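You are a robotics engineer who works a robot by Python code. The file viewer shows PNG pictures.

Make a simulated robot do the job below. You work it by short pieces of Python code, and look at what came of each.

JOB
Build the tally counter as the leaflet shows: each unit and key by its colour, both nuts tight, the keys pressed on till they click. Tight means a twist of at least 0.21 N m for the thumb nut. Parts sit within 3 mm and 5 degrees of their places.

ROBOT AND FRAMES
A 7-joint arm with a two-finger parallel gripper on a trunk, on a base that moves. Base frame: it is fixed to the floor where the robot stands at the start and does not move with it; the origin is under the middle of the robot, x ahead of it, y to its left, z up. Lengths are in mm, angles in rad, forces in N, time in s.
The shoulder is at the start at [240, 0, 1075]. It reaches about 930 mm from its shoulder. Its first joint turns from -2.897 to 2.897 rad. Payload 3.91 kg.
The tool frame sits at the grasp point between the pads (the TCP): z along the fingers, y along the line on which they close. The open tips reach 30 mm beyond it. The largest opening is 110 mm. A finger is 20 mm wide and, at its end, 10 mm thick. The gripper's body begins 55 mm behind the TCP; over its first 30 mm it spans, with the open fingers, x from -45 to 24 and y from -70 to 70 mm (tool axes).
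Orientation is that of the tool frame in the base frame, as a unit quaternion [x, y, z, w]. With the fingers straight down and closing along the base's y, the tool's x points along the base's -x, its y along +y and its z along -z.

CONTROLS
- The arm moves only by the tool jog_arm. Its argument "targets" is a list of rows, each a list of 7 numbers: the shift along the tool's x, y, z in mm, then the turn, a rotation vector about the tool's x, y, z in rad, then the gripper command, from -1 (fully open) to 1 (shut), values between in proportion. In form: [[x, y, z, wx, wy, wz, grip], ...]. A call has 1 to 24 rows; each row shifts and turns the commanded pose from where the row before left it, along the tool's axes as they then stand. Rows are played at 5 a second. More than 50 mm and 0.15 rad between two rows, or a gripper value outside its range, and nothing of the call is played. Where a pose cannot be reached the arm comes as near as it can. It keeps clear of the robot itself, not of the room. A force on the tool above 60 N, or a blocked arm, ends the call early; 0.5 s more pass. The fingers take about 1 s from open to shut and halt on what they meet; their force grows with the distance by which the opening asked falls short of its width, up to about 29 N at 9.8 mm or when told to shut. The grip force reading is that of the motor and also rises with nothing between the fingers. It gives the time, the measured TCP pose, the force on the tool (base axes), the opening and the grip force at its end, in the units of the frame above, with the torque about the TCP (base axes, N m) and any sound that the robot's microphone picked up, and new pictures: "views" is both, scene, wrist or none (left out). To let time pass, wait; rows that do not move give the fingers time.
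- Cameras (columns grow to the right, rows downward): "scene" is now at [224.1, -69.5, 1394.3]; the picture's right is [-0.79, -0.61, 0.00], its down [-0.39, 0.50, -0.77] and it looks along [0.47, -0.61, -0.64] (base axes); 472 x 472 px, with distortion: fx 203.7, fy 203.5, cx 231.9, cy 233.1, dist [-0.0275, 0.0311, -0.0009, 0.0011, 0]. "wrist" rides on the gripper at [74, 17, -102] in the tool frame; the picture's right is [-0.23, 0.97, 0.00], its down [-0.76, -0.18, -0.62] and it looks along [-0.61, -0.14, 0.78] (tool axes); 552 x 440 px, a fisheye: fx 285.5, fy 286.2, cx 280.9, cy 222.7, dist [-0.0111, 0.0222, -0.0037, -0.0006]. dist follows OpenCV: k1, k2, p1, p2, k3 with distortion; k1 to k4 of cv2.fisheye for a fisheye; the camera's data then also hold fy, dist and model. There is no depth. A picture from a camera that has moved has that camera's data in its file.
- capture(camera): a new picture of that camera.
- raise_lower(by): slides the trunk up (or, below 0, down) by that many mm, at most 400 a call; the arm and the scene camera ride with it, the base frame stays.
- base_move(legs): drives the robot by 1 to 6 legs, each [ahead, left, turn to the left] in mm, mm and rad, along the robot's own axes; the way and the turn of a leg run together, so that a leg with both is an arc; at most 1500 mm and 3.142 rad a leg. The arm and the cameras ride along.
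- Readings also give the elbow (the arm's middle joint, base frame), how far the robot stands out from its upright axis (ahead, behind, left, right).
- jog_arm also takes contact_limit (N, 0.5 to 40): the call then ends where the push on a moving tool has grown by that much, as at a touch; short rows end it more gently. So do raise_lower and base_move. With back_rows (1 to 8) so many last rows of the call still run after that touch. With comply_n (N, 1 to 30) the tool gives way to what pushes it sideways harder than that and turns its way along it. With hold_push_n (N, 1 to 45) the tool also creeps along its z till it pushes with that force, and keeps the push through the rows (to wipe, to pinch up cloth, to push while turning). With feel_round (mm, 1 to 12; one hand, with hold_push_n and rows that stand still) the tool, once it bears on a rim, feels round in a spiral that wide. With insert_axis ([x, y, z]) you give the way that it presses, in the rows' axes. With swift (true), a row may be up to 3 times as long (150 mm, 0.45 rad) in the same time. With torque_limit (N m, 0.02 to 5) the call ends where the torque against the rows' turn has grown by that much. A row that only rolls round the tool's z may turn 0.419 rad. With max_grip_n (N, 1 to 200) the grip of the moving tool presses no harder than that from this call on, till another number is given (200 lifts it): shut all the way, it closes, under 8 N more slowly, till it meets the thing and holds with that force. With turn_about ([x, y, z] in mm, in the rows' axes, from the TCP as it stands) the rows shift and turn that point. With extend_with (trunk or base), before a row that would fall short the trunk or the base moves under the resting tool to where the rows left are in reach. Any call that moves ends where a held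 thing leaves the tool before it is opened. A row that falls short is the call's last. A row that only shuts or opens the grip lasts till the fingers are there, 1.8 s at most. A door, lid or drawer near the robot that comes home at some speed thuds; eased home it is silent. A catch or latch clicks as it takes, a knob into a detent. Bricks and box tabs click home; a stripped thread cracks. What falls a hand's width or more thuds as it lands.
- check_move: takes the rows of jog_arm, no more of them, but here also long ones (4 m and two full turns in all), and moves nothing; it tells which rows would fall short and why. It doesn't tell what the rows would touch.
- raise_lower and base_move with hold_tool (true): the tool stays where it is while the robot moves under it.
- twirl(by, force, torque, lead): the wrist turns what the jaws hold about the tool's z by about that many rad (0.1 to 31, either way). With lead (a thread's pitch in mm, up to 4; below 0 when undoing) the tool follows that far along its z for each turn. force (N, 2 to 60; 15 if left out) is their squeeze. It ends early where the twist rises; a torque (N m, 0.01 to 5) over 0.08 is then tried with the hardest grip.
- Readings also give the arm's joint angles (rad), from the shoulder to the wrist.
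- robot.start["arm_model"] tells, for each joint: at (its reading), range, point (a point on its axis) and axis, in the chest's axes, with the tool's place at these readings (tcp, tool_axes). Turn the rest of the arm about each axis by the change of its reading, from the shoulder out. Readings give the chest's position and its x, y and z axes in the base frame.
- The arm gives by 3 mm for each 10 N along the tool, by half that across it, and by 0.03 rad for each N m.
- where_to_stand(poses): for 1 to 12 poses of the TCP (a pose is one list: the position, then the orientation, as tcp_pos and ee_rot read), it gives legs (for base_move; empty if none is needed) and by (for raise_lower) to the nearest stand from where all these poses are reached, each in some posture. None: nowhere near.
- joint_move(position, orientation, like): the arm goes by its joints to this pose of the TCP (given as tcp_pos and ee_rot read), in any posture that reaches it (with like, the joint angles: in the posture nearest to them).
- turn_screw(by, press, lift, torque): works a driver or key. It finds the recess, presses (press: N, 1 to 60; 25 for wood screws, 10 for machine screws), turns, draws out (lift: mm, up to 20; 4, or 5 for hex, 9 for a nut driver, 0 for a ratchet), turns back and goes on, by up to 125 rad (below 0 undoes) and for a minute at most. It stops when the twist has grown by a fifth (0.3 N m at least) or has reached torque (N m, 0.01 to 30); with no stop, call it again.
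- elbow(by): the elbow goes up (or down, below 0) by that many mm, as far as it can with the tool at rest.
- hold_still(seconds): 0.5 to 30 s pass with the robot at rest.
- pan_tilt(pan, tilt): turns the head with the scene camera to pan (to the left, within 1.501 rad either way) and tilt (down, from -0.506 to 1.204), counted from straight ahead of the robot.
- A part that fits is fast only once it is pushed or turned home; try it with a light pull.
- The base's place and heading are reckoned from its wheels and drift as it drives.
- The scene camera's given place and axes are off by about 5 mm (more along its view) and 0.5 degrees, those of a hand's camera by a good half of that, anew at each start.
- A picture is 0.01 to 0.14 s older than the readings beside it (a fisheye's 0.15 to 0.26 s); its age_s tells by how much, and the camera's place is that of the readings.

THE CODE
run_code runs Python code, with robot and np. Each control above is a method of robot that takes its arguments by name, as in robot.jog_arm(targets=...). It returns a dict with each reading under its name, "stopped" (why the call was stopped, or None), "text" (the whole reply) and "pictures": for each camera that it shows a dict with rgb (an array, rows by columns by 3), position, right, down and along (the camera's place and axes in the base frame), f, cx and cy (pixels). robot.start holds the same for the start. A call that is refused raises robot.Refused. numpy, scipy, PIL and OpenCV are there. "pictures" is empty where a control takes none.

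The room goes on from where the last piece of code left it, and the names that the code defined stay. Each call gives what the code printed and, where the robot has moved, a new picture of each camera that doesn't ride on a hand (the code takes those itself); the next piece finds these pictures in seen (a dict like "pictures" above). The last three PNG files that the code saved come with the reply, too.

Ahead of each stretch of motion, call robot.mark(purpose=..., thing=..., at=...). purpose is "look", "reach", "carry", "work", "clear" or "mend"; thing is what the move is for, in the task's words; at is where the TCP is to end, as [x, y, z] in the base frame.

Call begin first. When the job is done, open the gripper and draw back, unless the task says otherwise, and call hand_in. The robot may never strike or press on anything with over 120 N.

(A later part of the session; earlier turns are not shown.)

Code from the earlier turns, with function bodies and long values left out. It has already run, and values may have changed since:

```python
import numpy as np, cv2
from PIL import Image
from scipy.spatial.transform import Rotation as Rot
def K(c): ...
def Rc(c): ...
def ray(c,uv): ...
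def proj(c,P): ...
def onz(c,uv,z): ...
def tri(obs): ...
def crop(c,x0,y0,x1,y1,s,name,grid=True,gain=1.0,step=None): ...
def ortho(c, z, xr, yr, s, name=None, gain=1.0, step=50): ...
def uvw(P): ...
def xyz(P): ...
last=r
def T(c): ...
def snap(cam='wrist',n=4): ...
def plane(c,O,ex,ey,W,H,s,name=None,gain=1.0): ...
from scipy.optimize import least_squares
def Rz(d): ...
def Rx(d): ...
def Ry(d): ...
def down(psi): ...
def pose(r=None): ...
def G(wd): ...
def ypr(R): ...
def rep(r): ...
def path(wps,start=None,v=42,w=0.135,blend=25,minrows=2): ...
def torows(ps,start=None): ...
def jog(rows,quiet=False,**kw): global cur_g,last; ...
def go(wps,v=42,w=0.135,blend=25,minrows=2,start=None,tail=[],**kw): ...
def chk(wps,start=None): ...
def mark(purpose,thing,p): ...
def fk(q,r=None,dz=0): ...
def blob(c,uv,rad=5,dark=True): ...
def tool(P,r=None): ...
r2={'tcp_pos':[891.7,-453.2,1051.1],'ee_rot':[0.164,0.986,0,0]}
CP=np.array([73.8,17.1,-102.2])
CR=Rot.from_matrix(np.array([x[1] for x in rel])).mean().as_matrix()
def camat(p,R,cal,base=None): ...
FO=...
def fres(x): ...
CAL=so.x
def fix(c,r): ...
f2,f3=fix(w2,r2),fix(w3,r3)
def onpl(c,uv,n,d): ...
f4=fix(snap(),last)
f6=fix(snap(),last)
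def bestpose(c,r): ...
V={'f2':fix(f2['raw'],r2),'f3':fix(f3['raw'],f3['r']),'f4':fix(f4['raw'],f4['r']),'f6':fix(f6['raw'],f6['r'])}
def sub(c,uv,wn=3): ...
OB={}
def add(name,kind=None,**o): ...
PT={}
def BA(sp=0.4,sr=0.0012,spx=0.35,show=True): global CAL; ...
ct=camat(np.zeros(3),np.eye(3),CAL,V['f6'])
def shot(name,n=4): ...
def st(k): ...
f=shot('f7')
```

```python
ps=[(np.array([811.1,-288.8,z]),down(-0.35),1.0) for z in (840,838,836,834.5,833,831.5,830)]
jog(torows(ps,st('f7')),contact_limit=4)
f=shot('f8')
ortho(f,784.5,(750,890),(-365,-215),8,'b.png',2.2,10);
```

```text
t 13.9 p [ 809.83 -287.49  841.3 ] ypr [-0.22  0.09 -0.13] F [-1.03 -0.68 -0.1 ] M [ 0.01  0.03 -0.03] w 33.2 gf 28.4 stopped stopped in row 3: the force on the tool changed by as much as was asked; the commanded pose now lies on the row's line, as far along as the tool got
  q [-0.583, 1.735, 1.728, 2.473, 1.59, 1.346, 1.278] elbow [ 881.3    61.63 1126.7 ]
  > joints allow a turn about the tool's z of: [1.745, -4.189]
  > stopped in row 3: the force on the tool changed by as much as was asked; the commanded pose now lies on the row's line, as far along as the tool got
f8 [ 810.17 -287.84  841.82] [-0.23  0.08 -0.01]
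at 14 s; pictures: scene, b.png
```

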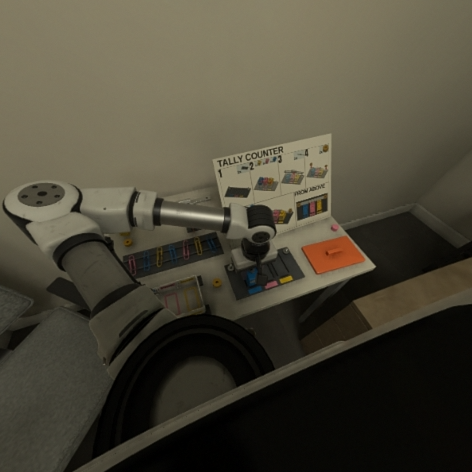

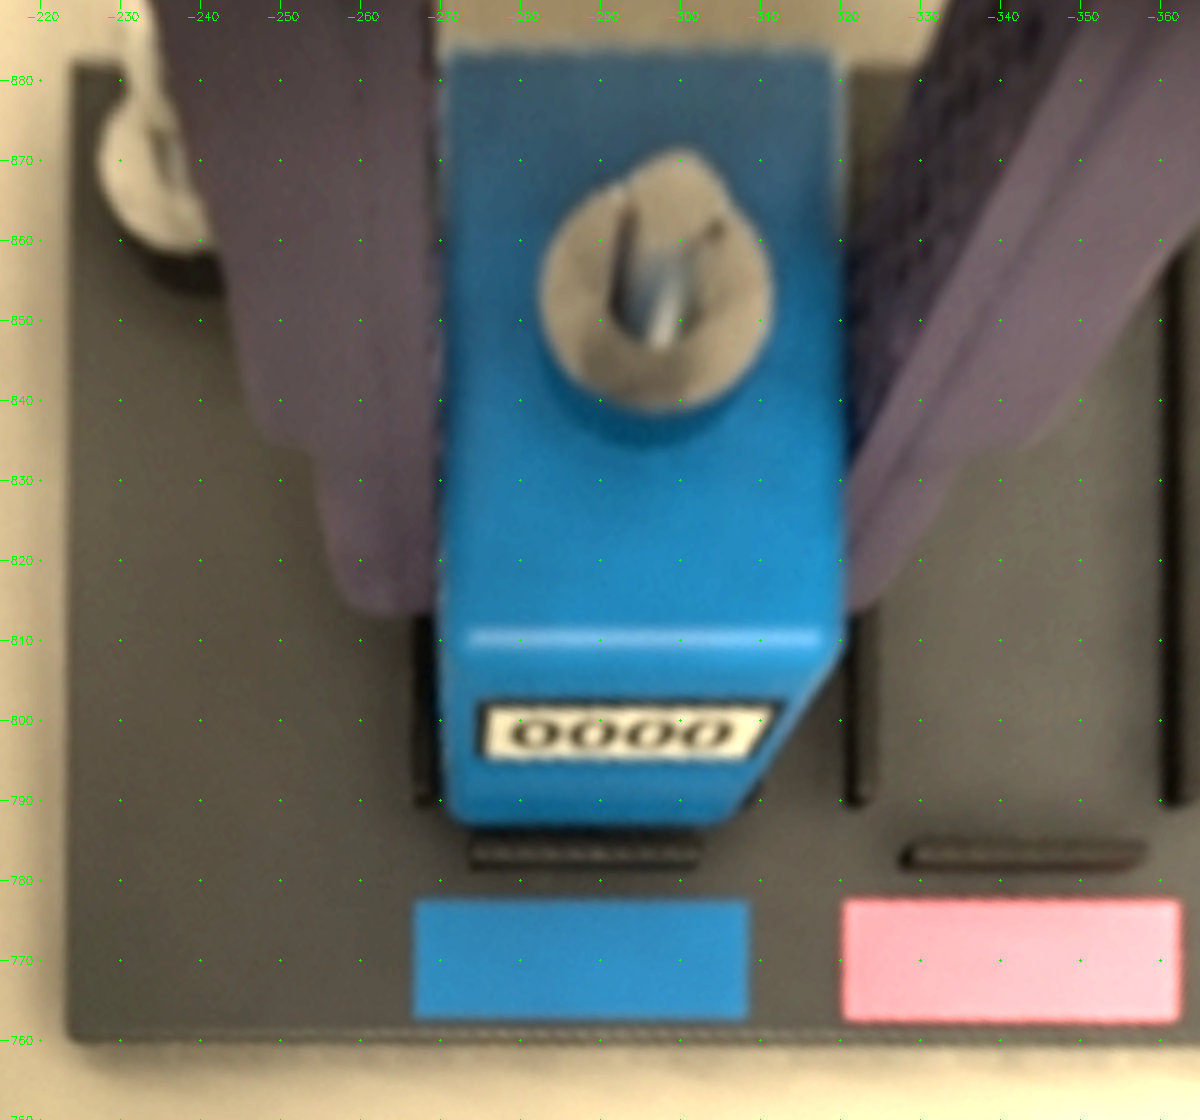

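```python
def cen(c,P,hu,hv,colf,s=6):
    P=np.array(P,float)
    for it in range(2):
        a=ortho(c,P[2],(P[0]-hu,P[0]+hu),(P[1]-hv,P[1]+hv),s,step=0).astype(float)
        m=colf(a); lo=np.percentile(m,5); hi=np.percentile(m,80)
        wt=np.clip((m-lo)/(hi-lo)*2.5-0.75,0,1); I,J=np.indices(wt.shape)
        P=np.array([P[0]+hu-(wt*I).sum()/wt.sum()/s,P[1]+hv-(wt*J).sum()/wt.sum()/s,P[2]])
    return proj(c,P),P
LAB={'labB':([769,-288,784.5],lambda a:a[...,2]-a[...,0]),'labP':([769,-341.3,784.5],lambda a:a[...,0]+a[...,2]-2*a[...,1]),'labY':([768.5,-394.5,784.5],lambda a:a[...,1]-a[...,2]*1.3)}
def addlabels(k,which=('labB','labP','labY')):
    for n in which:
        uv,P=cen(V[k],LAB[n][0],11,25,LAB[n][1]); add(n,**{k:uv})
def auto(k,names,kind='c',rad=6):
    for n in names:
        uv=proj(V[k],PT[n]); add(n,kind,**{k:tuple(uv) if kind=='c' else (*uv,rad)})
for k in('f6','f7','f8'): addlabels(k)
add('plFL','c',f6=(363,52),f7=(374,55.5)); add('nut2','b',f6=(419.5,132,8),f7=(442.5,158.5,9))
add('plFR','c',f7=(52.5,157)); add('plBL','c',f7=(385,222.5)); add('yFR','c',f7=(87,142)); add('yBR','c',f7=(96,160.5))
add('tipR',f7=(114.5,271))
add('bFL','c',f6=(306.5,63),f7=(299,71.5)); add('bBL','c',f6=(309.8,81.7),f7=(304,95.5)); add('bFR','c',f6=(251,75.3),f7=(227,89)); add('bBR','c',f6=(255.6,93),f7=(234.5,111.5))
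add('cl1','c',f6=(452.5,26),f7=(484.5,23)); add('cl2','c',f6=(450.5,165),f7=(475.5,194.5))
BA(show=False)
crop(V['f8'],0,0,552,440,2,'a.png',gain=1.6)
crop(V['f8'],200,40,400,160,6,'b.png',gain=2.2)
crop(V['f8'],80,190,220,290,8,'c.png',gain=2.2)
# track f7 features into f8
def track(k0,k1,names):
    g0=cv2.cvtColor(V[k0]['rgb'],cv2.COLOR_RGB2GRAY);g1=cv2.cvtColor(V[k1]['rgb'],cv2.COLOR_RGB2GRAY)
    p0=np.array([OB[n][k0] for n in names],np.float32).reshape(-1,1,2)
    p1=np.array([proj(V[k1],PT[n]) for n in names],np.float32).reshape(-1,1,2)
    p1,s_,e=cv2.calcOpticalFlowPyrLK(g0,g1,p0,p1,winSize=(13,13),maxLevel=0,flags=cv2.OPTFLOW_USE_INITIAL_FLOW)
    for n,q in zip(names,p1): add(n,**{k1:q[0]})
track('f7','f8',['plFL','nut2','plFR','plBL','yFR','yBR','tipR','cl1','cl2'])
BA()
```

```text
cal [-1.05 -2.67  0.86] [-0.12 -0.26 -0.32] [ 0.64 -0.29 -0.03] sd [0.62 0.44 1.04] [0.13 0.12 0.11] cost 31.188924731487585
cal [-1.11 -2.68  0.82] [-0.14 -0.23 -0.29] [ 0.64 -0.29 -0.03] sd [0.62 0.45 1.05] [0.13 0.12 0.1 ] cost 37.12735950348822
plFR [ 759.21 -456.6   784.72] sd [0.79 1.39 1.86] maxres 0.42
plBL [ 879.87 -225.16  785.6 ] sd [0.77 0.38 1.33] maxres 0.53
yFR [ 761.   -411.36  788.49] sd [0.75 1.14 1.85] maxres 0.63
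yBR [ 776.13 -414.04  785.48] sd [0.78 1.06 1.78] maxres 0.15
colL [ 859.   -242.22  796.21] sd [0.77 0.41 1.41] maxres 0.61
tipR [ 858.99 -439.29  811.3 ] sd [0.95 0.87 1.5 ] maxres 0.25
nut1 [1073.32   66.4   796.68] sd [0.77 1.08 1.65] maxres 0.21
barR [1210.83 -254.95  786.27] sd [1.55 1.15 1.86] maxres 0.2
barL [1211.93  -59.22  786.2 ] sd [6.37 0.91 7.71] maxres 0.36
matBL [1027.45   88.02  784.  ] sd [0.67 1.15 1.68] maxres 0.19
matBR [1027.87 -241.93  781.78] sd [0.85 1.07 2.19] maxres 0.26
rack1 [1056.91 -140.78  780.94] sd [0.82 0.64 2.04] maxres 0.21
rack2 [1125.42 -140.69  784.24] sd [1.25 0.7  2.02] maxres 0.53
div1 [1137.52 -207.59  823.4 ] sd [1.05 0.79 1.53] maxres 0.29
div2 [1138.   -163.41  823.36] sd [1.08 0.67 1.54] maxres 0.41
bcol [1085.56  -58.3   831.36] sd [0.93 0.42 1.65] maxres 0.34
labB [ 769.28 -287.85  786.55] sd [1.14 0.54 5.11] maxres 0.15
labP [ 768.97 -340.41  786.9 ] sd [0.81 1.06 2.82] maxres 0.06
labY [ 768.95 -393.65  785.64] sd [0.8  1.46 2.4 ] maxres 0.06
plFL [ 759.21 -225.59  788.92] sd [1.14 2.12 7.29] maxres 0.33
nut2 [ 827.08 -186.94  796.24] sd [1.57 1.44 2.86] maxres 0.13
bFL [ 759.93 -267.97  800.68] sd [1.45 0.5  9.04] maxres 0.3
bBL [ 775.19 -267.95  792.54] sd [1.61 0.43 6.56] maxres 0.04
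bFR [ 761.85 -307.91  786.03] sd [0.87 0.87 4.23] maxres 0.43
bBR [ 776.2  -307.93  787.52] sd [1.05 0.8  3.84] maxres 0.08
cl1 [ 742.99 -145.01  779.67] sd [0.61 2.45 3.57] maxres 0.13
cl2 [ 863.45 -152.67  793.73] sd [1.98 1.84 2.73] maxres 0.19
f2 [ 0.06  0.08 -0.01] [-0.01  0.02  0.05]
f3 [-0.3   0.32  0.12] [ 0.01 -0.    0.01]
f4 [ 0.23 -0.49 -0.1 ] [ 0.01 -0.   -0.04]
f6 [0.35 0.17 0.08] [ 0.04 -0.04  0.07]
f7 [-0.16  0.33  0.78] [-0.03  0.01  0.02]
f8 [-0.17 -0.5  -1.09] [ 0.    0.02 -0.11]
at 14 s; pictures: a.png, b.png, c.png
```

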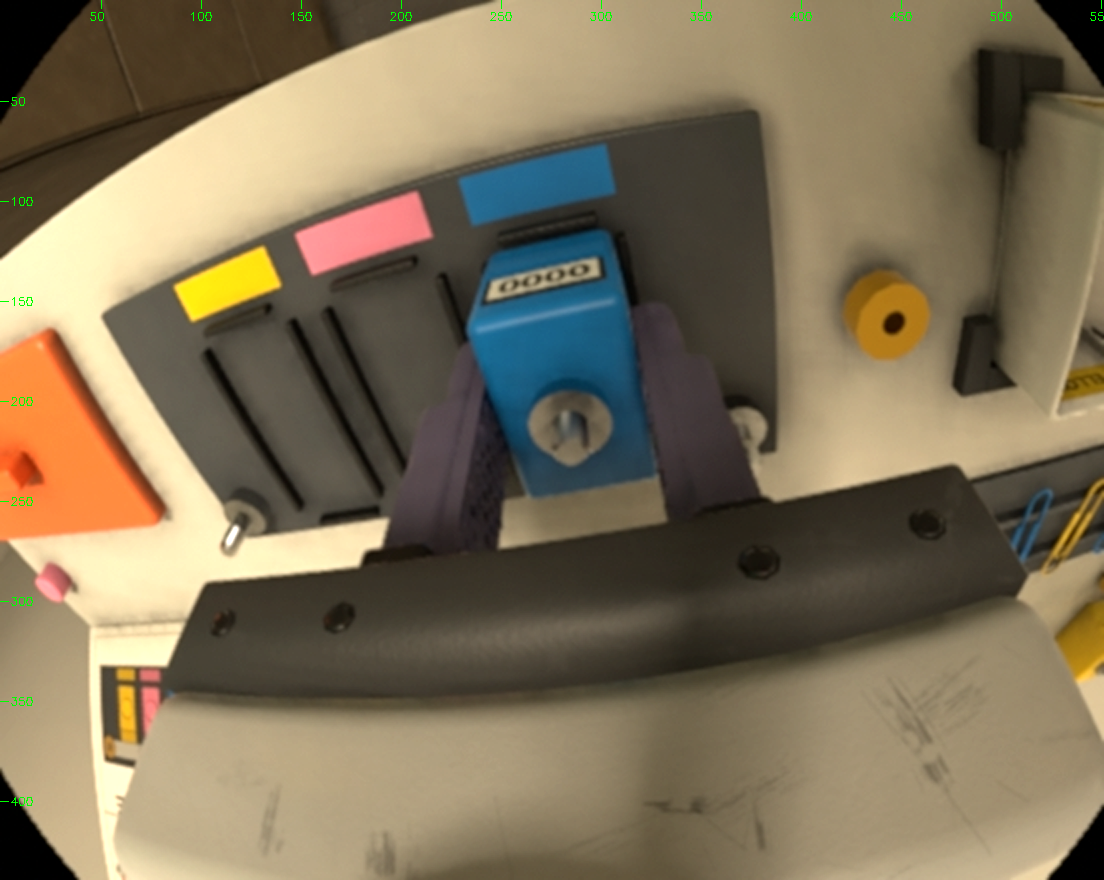

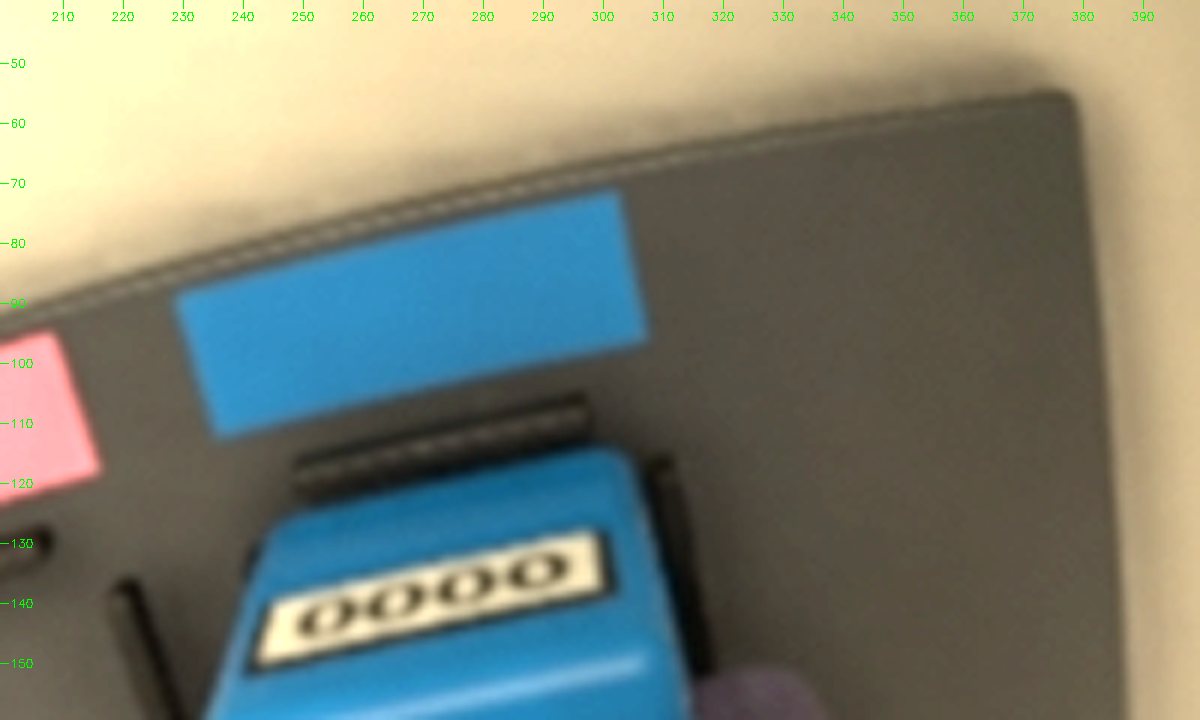

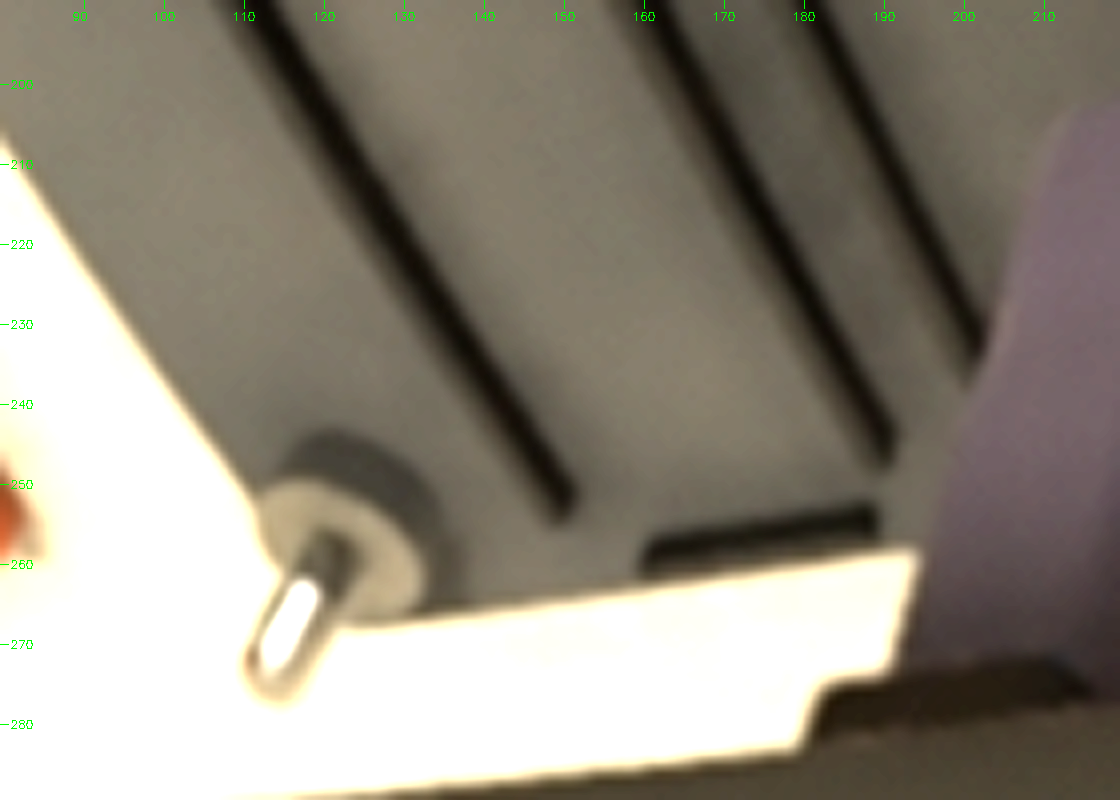

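```python
from scipy.ndimage import map_coordinates
def prof(c,A,B,n,off,ch=None,m=9):
    A,B,off=[np.array(x,float) for x in(A,B,off)]; t=np.linspace(0,1,n); g=c['rgb'].astype(float); g=g.mean(2) if ch is None else ch(g); o=0
    for k in np.linspace(-1,1,m):
        uv=proj(c,A+t[:,None]*(B-A)+k*off); o=o+map_coordinates(g,[uv[:,1],uv[:,0]],order=3)
    return o/m
def plot(curves,name,W=1200,H=260):
    ims=[]
    for lab,x,y in curves:
        a=np.full((H,W,3),255,np.uint8); X=(x-x[0])/(x[-1]-x[0])*(W-1); Y=H-20-(y-y.min())/(np.ptp(y))*(H-40)
        for k in range(int(np.ceil(min(x))),int(max(x))+1):
            xx=int((k-x[0])/(x[-1]-x[0])*(W-1)); cv2.line(a,(xx,0),(xx,H),(190,190,190) if k%5==0 else (235,235,235),1)
            if k%5==0: cv2.putText(a,str(k),(xx-14,H-4),0,0.38,(0,0,0),1)
        cv2.polylines(a,[np.c_[X,Y].astype(np.int32)],False,(200,0,0),1); cv2.putText(a,lab,(5,14),0,0.5,(0,0,200),1); ims.append(a)
    Image.fromarray(np.vstack(ims)).save(name)
cs=[]
for k in('f6','f8'):
    cs.append((k+' v @793',np.linspace(-262,-368,600),prof(V[k],[794,-262,786],[794,-368,786],600,[2.5,0,0])))
cs.append(('f8 label',np.linspace(-262,-368,600),prof(V['f8'],[769,-262,786],[769,-368,786],600,[2.5,0,0])))
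cs.append(('f8 stop',np.linspace(-262,-368,600),prof(V['f8'],[781,-262,786],[781,-368,786],600,[.5,0,0])))
plot(cs,'a.png')
cs=[]
for k,v_ in(('f8',-288),('f8',-394),('f6',-394),('f2',-394)):
    cs.append((k+' u %d'%v_,np.linspace(772,880,600),np.minimum(80,prof(V[k],[772,v_,786],[880,v_,786],600,[0,5,0]))))
plot(cs,'b.png')
for k in('f2','f6','f8'): print(k,V[k]['position'],V[k]['p'],ypr(V[k]['R']))
ct=camat(np.zeros(3),np.eye(3),CAL,V['f8'])
plane(ct,[-40,30,4],[0,-1,0],[1,0,0],60,80,12,'c.png',2);
```

```text
f2 [ 918.42 -116.25 1153.16] [ 991.25 -129.84 1051.77] [0.64 0.01 0.01]
f6 [ 733.6  -279.85  998.09] [ 806.41 -294.23  896.8 ] [ 0.02 -0.06  0.  ]
f8 [ 737.56 -273.47  942.23] [ 810.   -288.34  840.74] [-0.34  0.09 -0.01]
at 14 s; pictures: a.png, b.png, c.png
```

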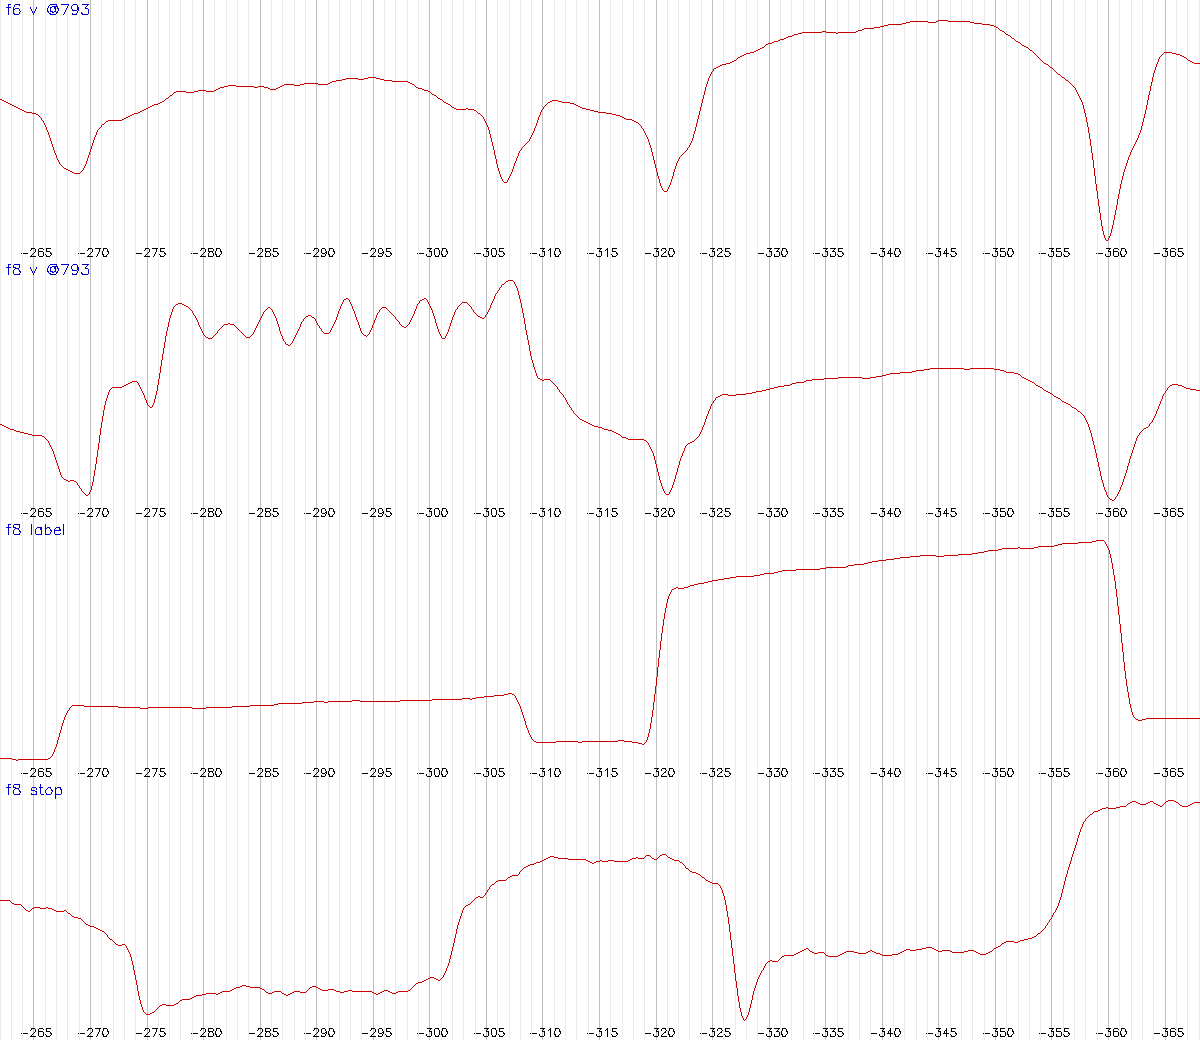

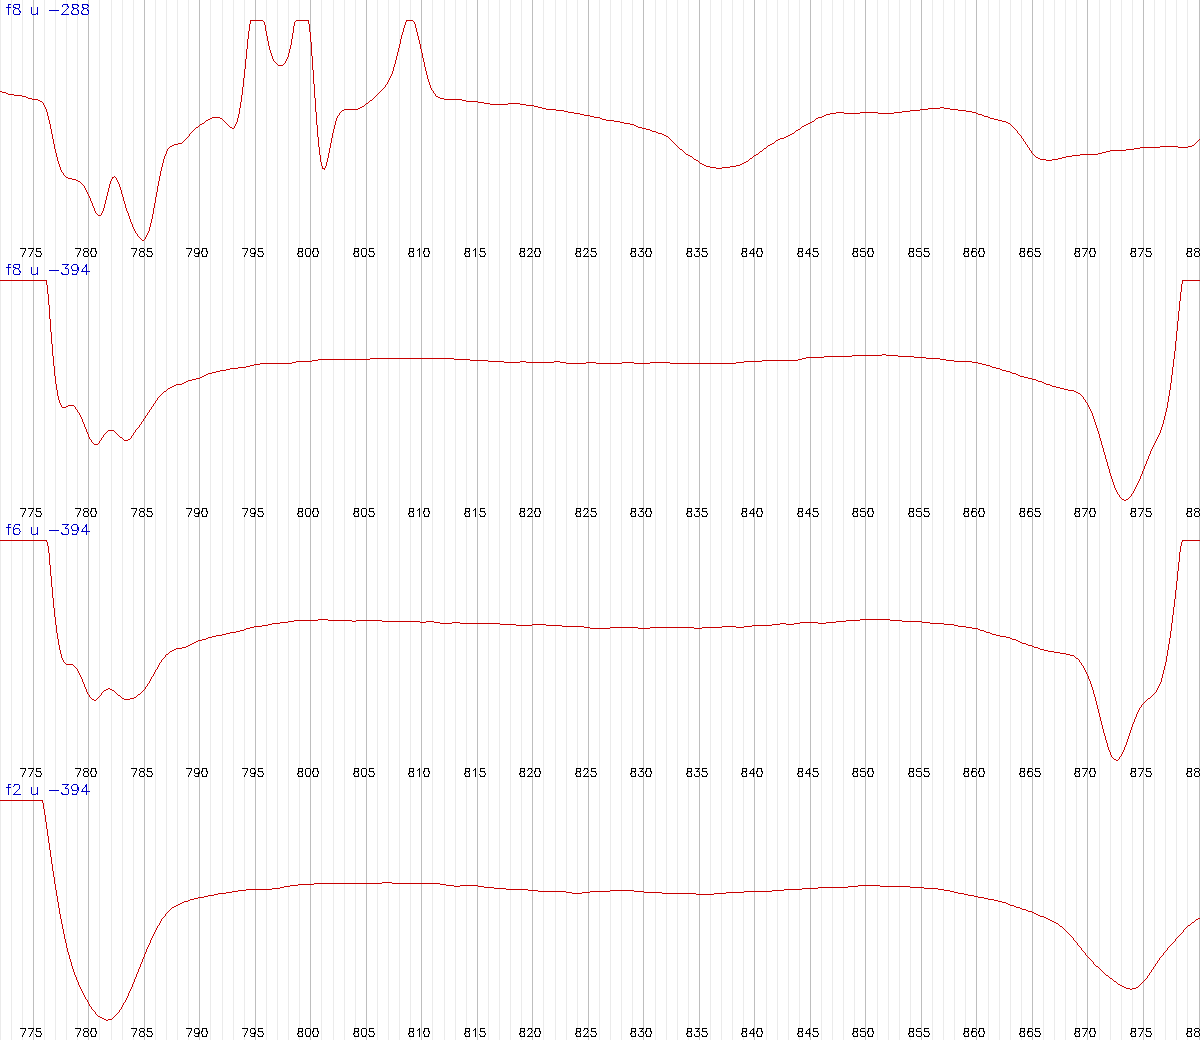

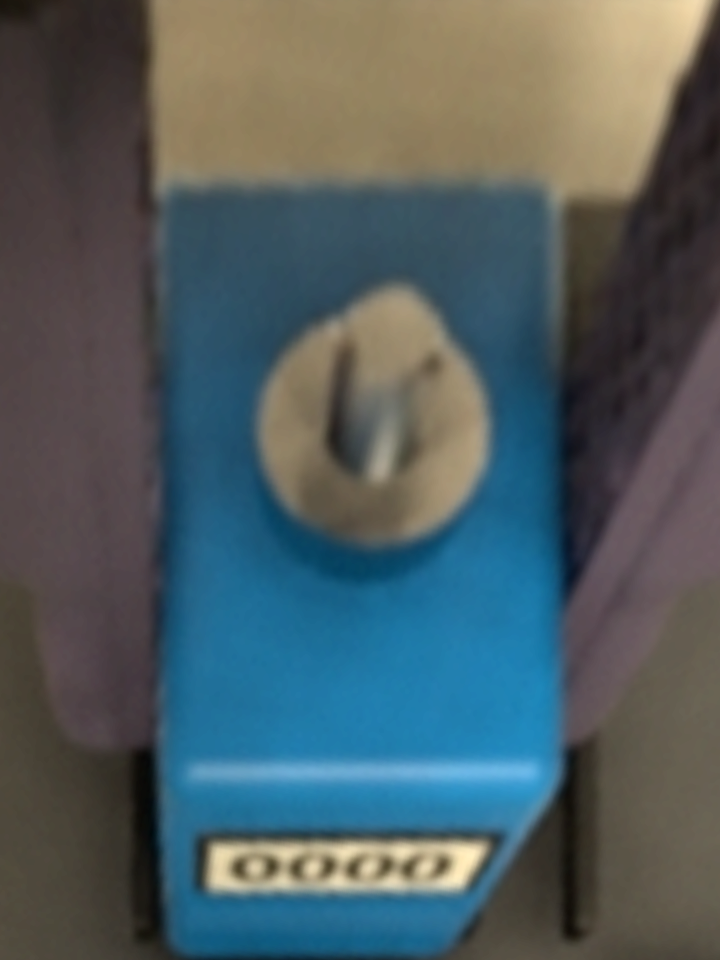

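```python
ps=[(np.array([810.3,-287.85,z]),down(-0.3),1.0) for z in (840.7,839.7,838.5,837,835.5,834,832.5,831)]
jog(torows(ps,st('f8')),contact_limit=8)
f=shot('f9')
PL=['plFL','nut2','plFR','plBL','yFR','yBR','tipR','cl1','cl2']
addlabels('f9'); track('f8','f9',PL); BA(show=False); print(V['f9']['p'],ypr(V['f9']['R']))
crop(V['f9'],200,40,400,260,5,'b.png',gain=2.2)
```

```text
t 15.9 p [ 809.38 -287.12  837.8 ] ypr [-0.22  0.23 -0.04] F [-1.73  1.3   1.1 ] M [ 0.01  0.11 -0.06] w 33.2 gf 28.4 stopped stopped in row 7: the force on the tool changed by as much as was asked; the commanded pose now lies on the row's line, as far along as the tool got
  q [-0.579, 1.73, 1.738, 2.471, 1.599, 1.342, 1.278] elbow [ 879.54   57.3  1126.3 ]
  > joints allow a turn about the tool's z of: [1.745, -4.189]
  > stopped in row 7: the force on the tool changed by as much as was asked; the commanded pose now lies on the row's line, as far along as the tool got
f9 [ 809.73 -288.11  837.91] [-0.28  0.21  0.04]
cal [-1.17 -2.65  0.74] [-0.14 -0.2  -0.27] [ 0.66 -0.29 -0.03] sd [0.62 0.44 1.04] [0.13 0.12 0.1 ] cost 40.64413854316534
[ 809.94 -288.31  837.38] [-0.34  0.21  0.04]
at 16 s; pictures: scene, b.png
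```

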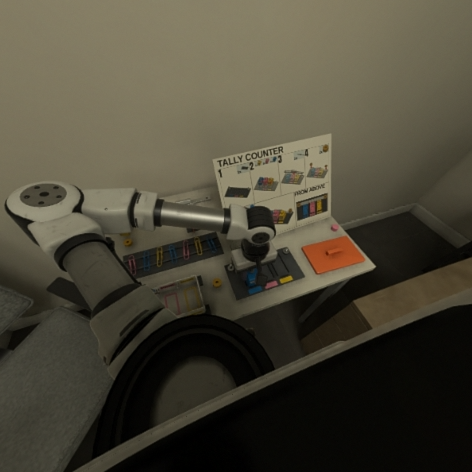

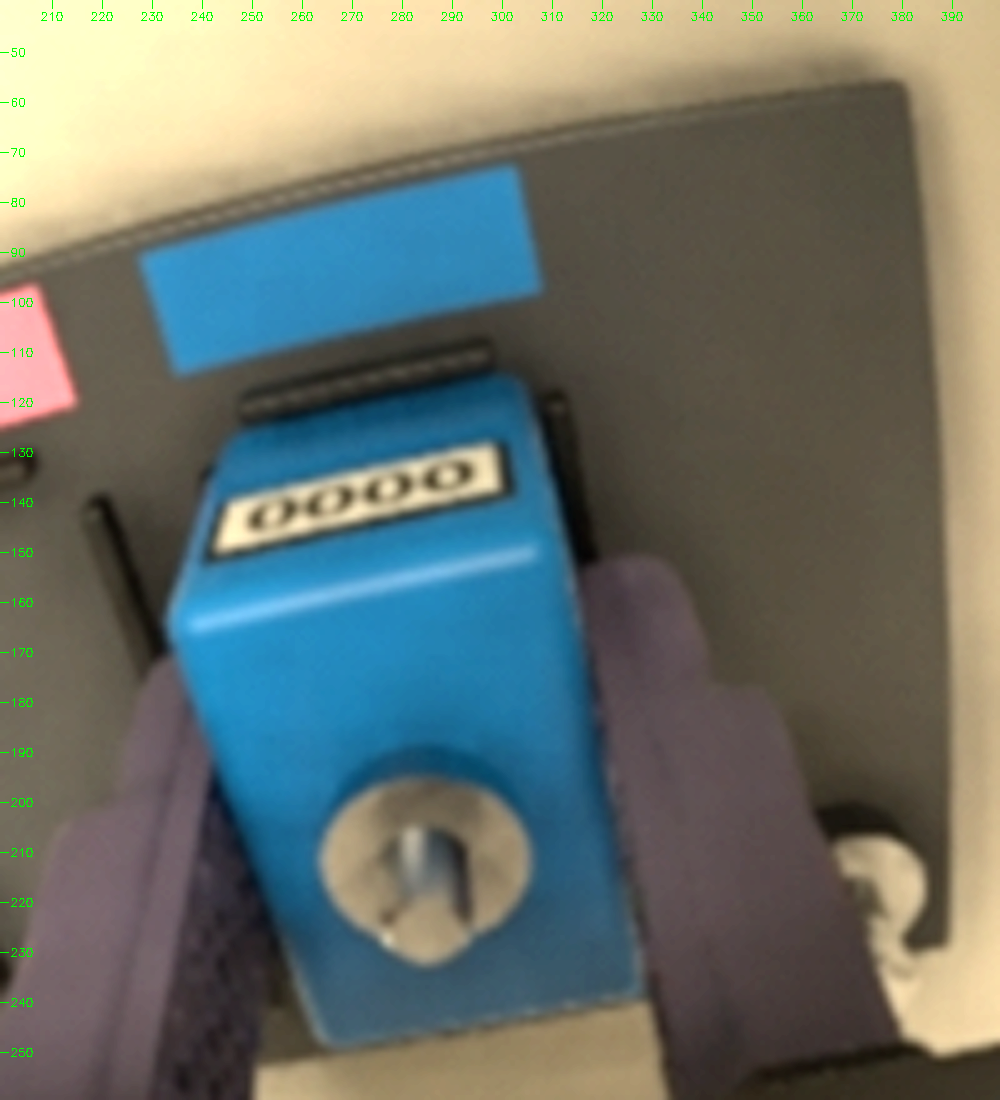

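```python
def unit_from_flange(c,a,b,z=786.5):
    Q=onz(c,[a,b],z); e=Q[1]-Q[0]; n=np.array([e[1],-e[0],0])/np.linalg.norm(e)
    return Q.mean(0)-58.5*n,np.degrees(np.arctan2(n[1],n[0])),np.linalg.norm(e)
print('blue',unit_from_flange(V['f3'],(277,179),(310.5,171)))
print('yellow',unit_from_flange(V['f3'],(339,228),(360,241)))
print('pink',unit_from_flange(V['f3'],(35.3,165.3),(46.3,189)))
mark('clear','blue unit',[810,-288,900])
jog([[0,0,0,0,0,0,G(46)]])
p,R=pose()
go([([p[0],p[1],900],None)],v=30)
f=shot('f10')
crop(f,0,0,552,440,2,'a.png',gain=1.6)
ortho(f,786,(750,890),(-365,-215),8,'b.png',2.2,10);
```

```text
blue (array([1087.13,  -58.22,  786.5 ]), np.float64(28.669634866461305), np.float64(33.259972553470526))
yellow (array([1143.39,   73.75,  786.5 ]), np.float64(-22.249275355687804), np.float64(34.407410731902694))
pink (array([1178.44, -277.22,  786.5 ]), np.float64(-73.64737217087188), np.float64(34.536969699902706))
t 16.6 p [ 811.91 -286.75  838.9 ] ypr [-0.33 -0.27 -0.19] F [-0.36  0.4   0.7 ] M [0.01 0.   0.03] w 46.4 gf 0.1 stopped None
  q [-0.583, 1.731, 1.738, 2.471, 1.606, 1.34, 1.279] elbow [ 878.2    59.58 1124.2 ]
  > mean force: [-1.83, 1.03, 0.04]
  > joints allow a turn about the tool's z of: [1.745, -4.189]
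t 17.8 p [ 810.71 -286.97  899.9 ] ypr [-0.33 -0.38 -0.17] F [0.28 0.42 0.3 ] M [ 0.04 -0.04 -0.02] w 46.4 gf 0.0 stopped None
  q [-0.623, 1.803, 1.545, 2.475, 1.41, 1.403, 1.316] elbow [ 866.23   65.53 1158.1 ]
  > joints allow a turn about the tool's z of: [1.571, -4.363]
  err [-1.2  -0.21 -0.1 ] [ 0.02 -0.11  0.  ] rows 4
f10 [ 810.76 -287.04  899.92] [-0.3  -0.28 -0.15]
at 18 s; pictures: scene, a.png, b.png
```

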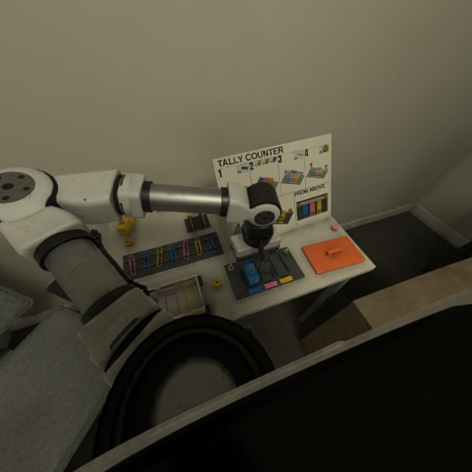

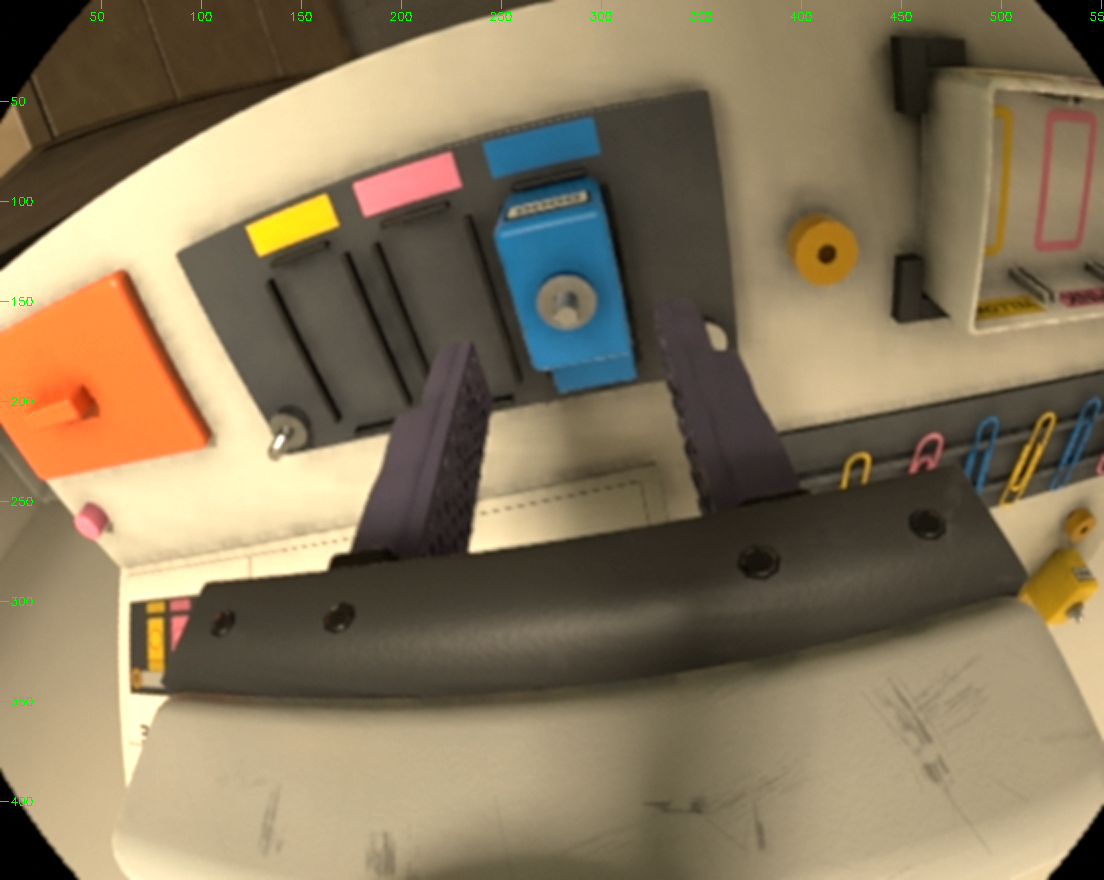

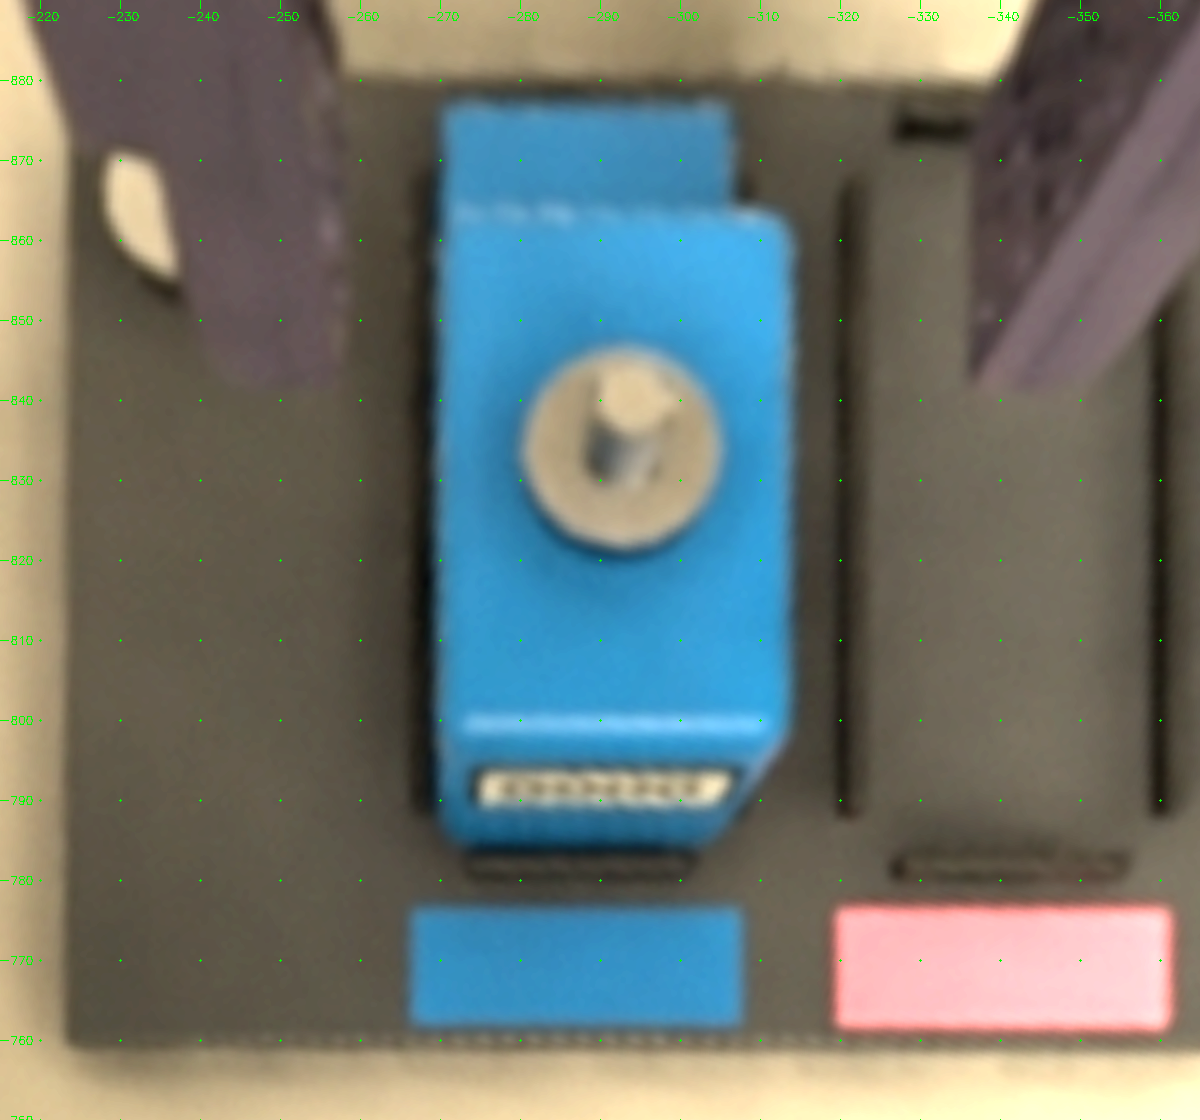

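```python
mark('reach','yellow unit',[1143.4,73.8,828])
go([([850,-240,935],down(-3),G(50)),([1120,50,935],down(-21),G(58)),([1143.4,73.8,895],down(-22.7),G(58))],start=st('f10'),blend=35)
f=shot('f11')
crop(f,0,0,552,440,2,'a.png',gain=1.4)
ortho(f,823,(1090,1200),(20,130),9,'b.png',1.4,10);
```

```text
t 21.0 p [1112.75   44.54  930.6 ] ypr [-20.03   0.33   0.25] F [-1.16 -0.62  0.7 ] M [-0.01 -0.01  0.01] w 57.5 gf 0.1 stopped None
  q [-1.019, 1.607, 1.459, 1.508, 1.545, 1.689, 3.011] elbow [ 781.07  179.13 1094.7 ]
  > out of reach, approached as far as the arm can: row 13 (row 13: joint 7 at its end (1 is at the shoulder); short by 12.0 mm and 0.017 rad)
  > joints allow a turn about the tool's z of: [0.0, -5.934]
  err [-30.65 -29.26  35.6 ] [0.35 0.22 2.66] rows 15
f11 [1113.05   44.17  930.53] [-20.02   0.23   0.22]
at 21 s; pictures: scene, a.png, b.png
```

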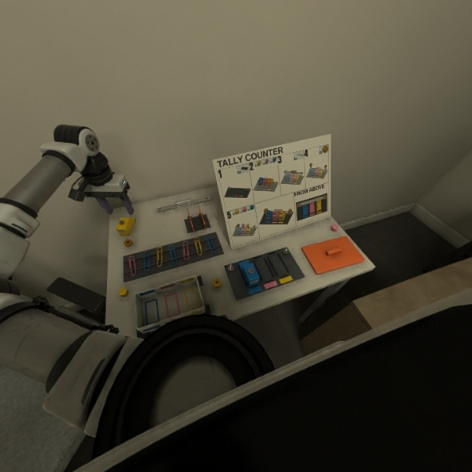

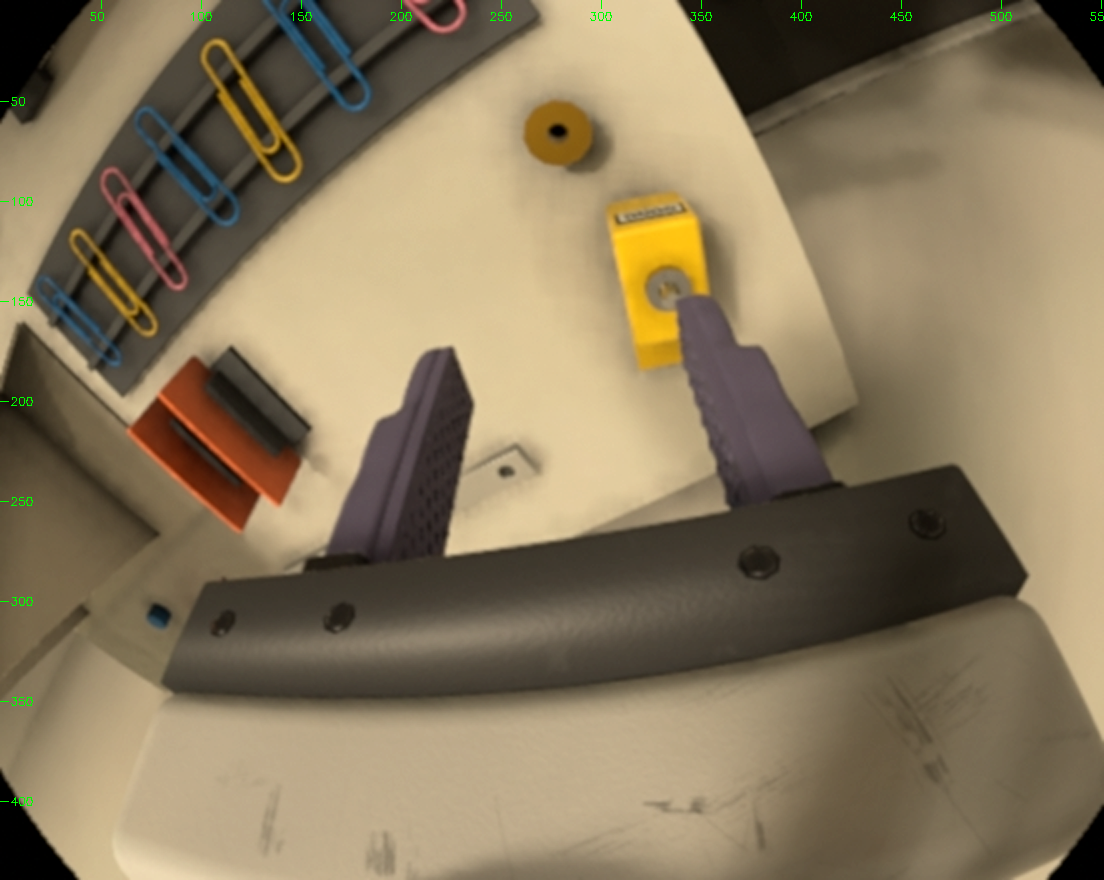

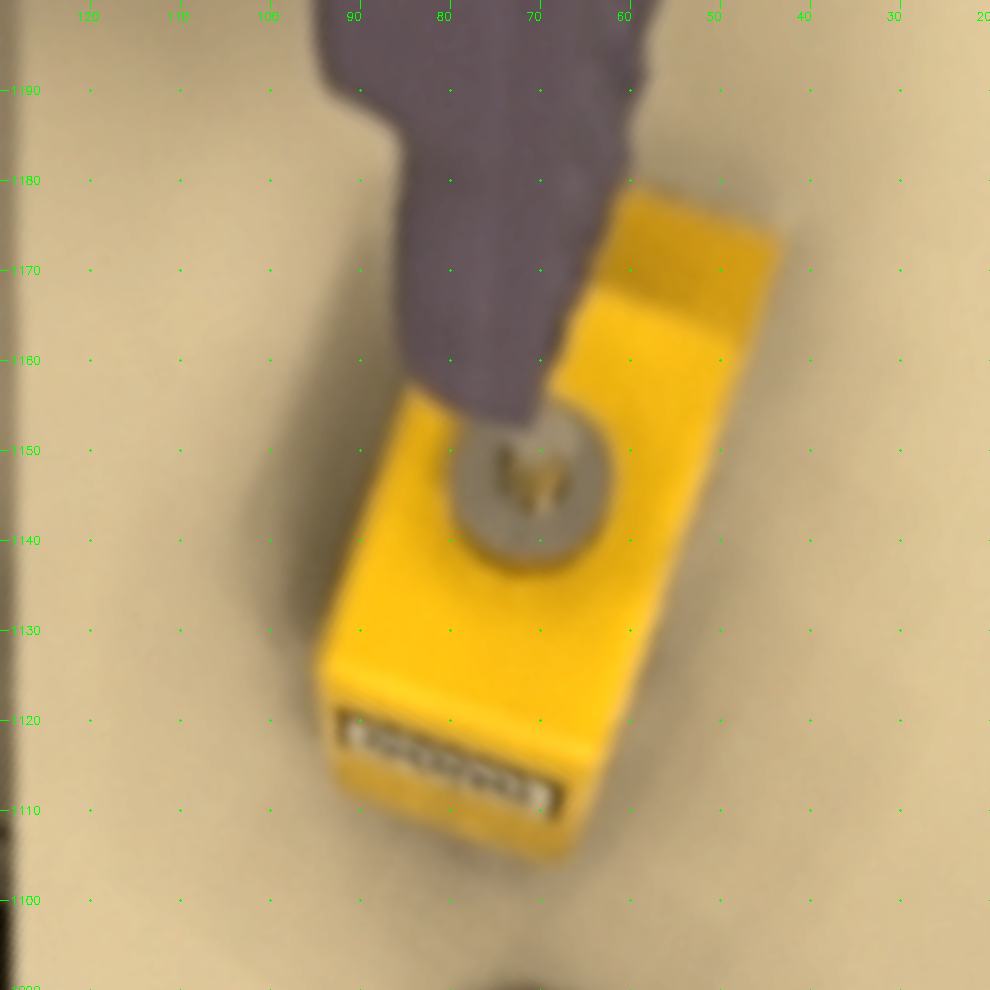

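```python
add('nut1','b',f11=(278.5,65,8)); add('barL','b',f11=(252.7,235,6)); add('matBL','c',f11=(269.5,8)); add('matBR','c',f11=(61.5,198))
add('div1',f11=(121.5,265.5)); add('div2',f11=(139,252.5)); add('rack1','c',f11=(115,172.5)); add('rack2','c',f11=(155.5,213.5))
addlabels('f10'); track('f6','f10',['plFL','nut2','plFR','yFR','yBR','tipR','cl1','cl2'])
add('leafBL',f2=(167.5,72),f11=(11.5,160))
BA()
f=V['f11']
print('blue key',onz(f,(79,307),785),'ycol',onz(f,(333.5,143.5),830))
print('table back',onz(f,[(428,201),(350,232),(290,264),(82,345),(41,320)],777))
print('prop',onz(f,[(80,267),(42,301),(3,200)],780))
crop(f,0,150,140,370,5,'a.png',gain=2.2)
s11=snap('scene',3)
crop(s11,0,90,240,400,4,'b.png',gain=2)
crop(f,330,0,552,120,5,'c.png',gain=2)
```

```text
cal [-1.21 -2.35  0.96] [-0.04 -0.23 -0.2 ] [ 0.62 -0.3  -0.03] sd [0.58 0.39 0.97] [0.11 0.11 0.09] cost 66.34831976500564
plFR [ 759.01 -456.37  785.52] sd [0.67 1.27 1.63] maxres 0.48
plBL [ 879.89 -225.05  786.14] sd [0.7  0.33 1.21] maxres 0.45
yFR [ 760.82 -411.19  789.04] sd [0.63 1.04 1.63] maxres 0.63
yBR [ 775.95 -413.93  786.08] sd [0.67 0.98 1.58] maxres 0.19
colL [ 859.04 -242.07  796.9 ] sd [0.73 0.39 1.34] maxres 0.64
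tipR [ 858.82 -439.1   812.05] sd [0.85 0.81 1.34] maxres 0.28
nut1 [1073.49   66.07  796.54] sd [0.54 0.46 1.08] maxres 0.3
barR [1211.45 -255.87  785.67] sd [1.35 1.06 1.68] maxres 0.11
barL [1210.72  -59.8   787.92] sd [0.89 0.52 1.34] maxres 0.33
matBL [1027.94   87.45  784.02] sd [0.56 0.52 1.11] maxres 0.41
matBR [1027.38 -241.59  782.84] sd [0.71 0.82 1.64] maxres 0.57
rack1 [1057.24 -141.15  779.93] sd [0.61 0.48 1.37] maxres 0.31
rack2 [1126.97 -141.61  781.49] sd [0.74 0.55 1.37] maxres 1.19
div1 [1138.8  -208.87  821.94] sd [0.85 0.72 1.33] maxres 0.86
div2 [1137.89 -163.55  823.44] sd [0.75 0.57 1.23] maxres 0.49
bcol [1085.81  -58.31  830.92] sd [0.83 0.37 1.49] maxres 0.38
labB [ 769.07 -287.56  787.83] sd [0.88 0.44 3.82] maxres 0.09
labP [ 768.95 -340.39  787.03] sd [0.67 0.87 2.29] maxres 0.14
labY [ 768.8  -393.46  786.28] sd [0.67 1.18 1.94] maxres 0.07
plFL [ 759.88 -223.93  784.68] sd [0.71 1.1  3.81] maxres 0.33
nut2 [ 828.49 -185.41  794.33] sd [1.15 1.03 2.1 ] maxres 0.2
bFL [ 759.89 -267.68  801.37] sd [1.4  0.46 8.85] maxres 0.35
bBL [ 775.28 -267.67  792.64] sd [1.57 0.39 6.47] maxres 0.1
bFR [ 761.77 -307.64  786.66] sd [0.81 0.84 4.1 ] maxres 0.45
bBR [ 776.17 -307.7   787.99] sd [0.99 0.77 3.72] maxres 0.11
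cl1 [ 743.07 -143.45  778.37] sd [0.55 1.7  2.53] maxres 0.25
cl2 [ 866.45 -149.71  790.48] sd [1.53 1.42 2.13] maxres 0.49
leafBL [ 931.76 -272.99  775.5 ] sd [0.8  0.93 1.81] maxres 0.36
f2 [0.09 0.18 0.07] [-0.    0.01  0.07]
f3 [-0.24  0.35  0.09] [-0.02 -0.01  0.01]
f4 [ 0.36 -0.57 -0.32] [ 0.04  0.01 -0.04]
f6 [0.24 0.41 0.93] [ 0.1  -0.04  0.08]
f7 [-0.27  0.58  1.43] [-0.02  0.02  0.04]
f8 [-0.29 -0.29 -0.47] [ 0.01  0.02 -0.08]
f9 [ 0.16 -0.1  -0.34] [-0.01 -0.01 -0.06]
f10 [ 0.17 -0.53 -1.06] [-0.05 -0.01 -0.  ]
f11 [-0.22 -0.06  0.2 ] [-0.01  0.01 -0.03]
blue key [1174.98 -468.59  785.  ] ycol [1142.39   71.27  830.  ]
table back [[1288.57  136.24  777.  ]
 [1277.86   34.15  777.  ]
 [1284.44  -54.86  777.  ]
 [1277.76 -691.7   777.  ]
 [1150.46 -710.85  777.  ]]
prop [[1117.46 -346.46  780.  ]
 [1115.47 -580.71  780.  ]
 [ 947.69 -358.73  780.  ]]
at 21 s; pictures: a.png, b.png, c.png
```

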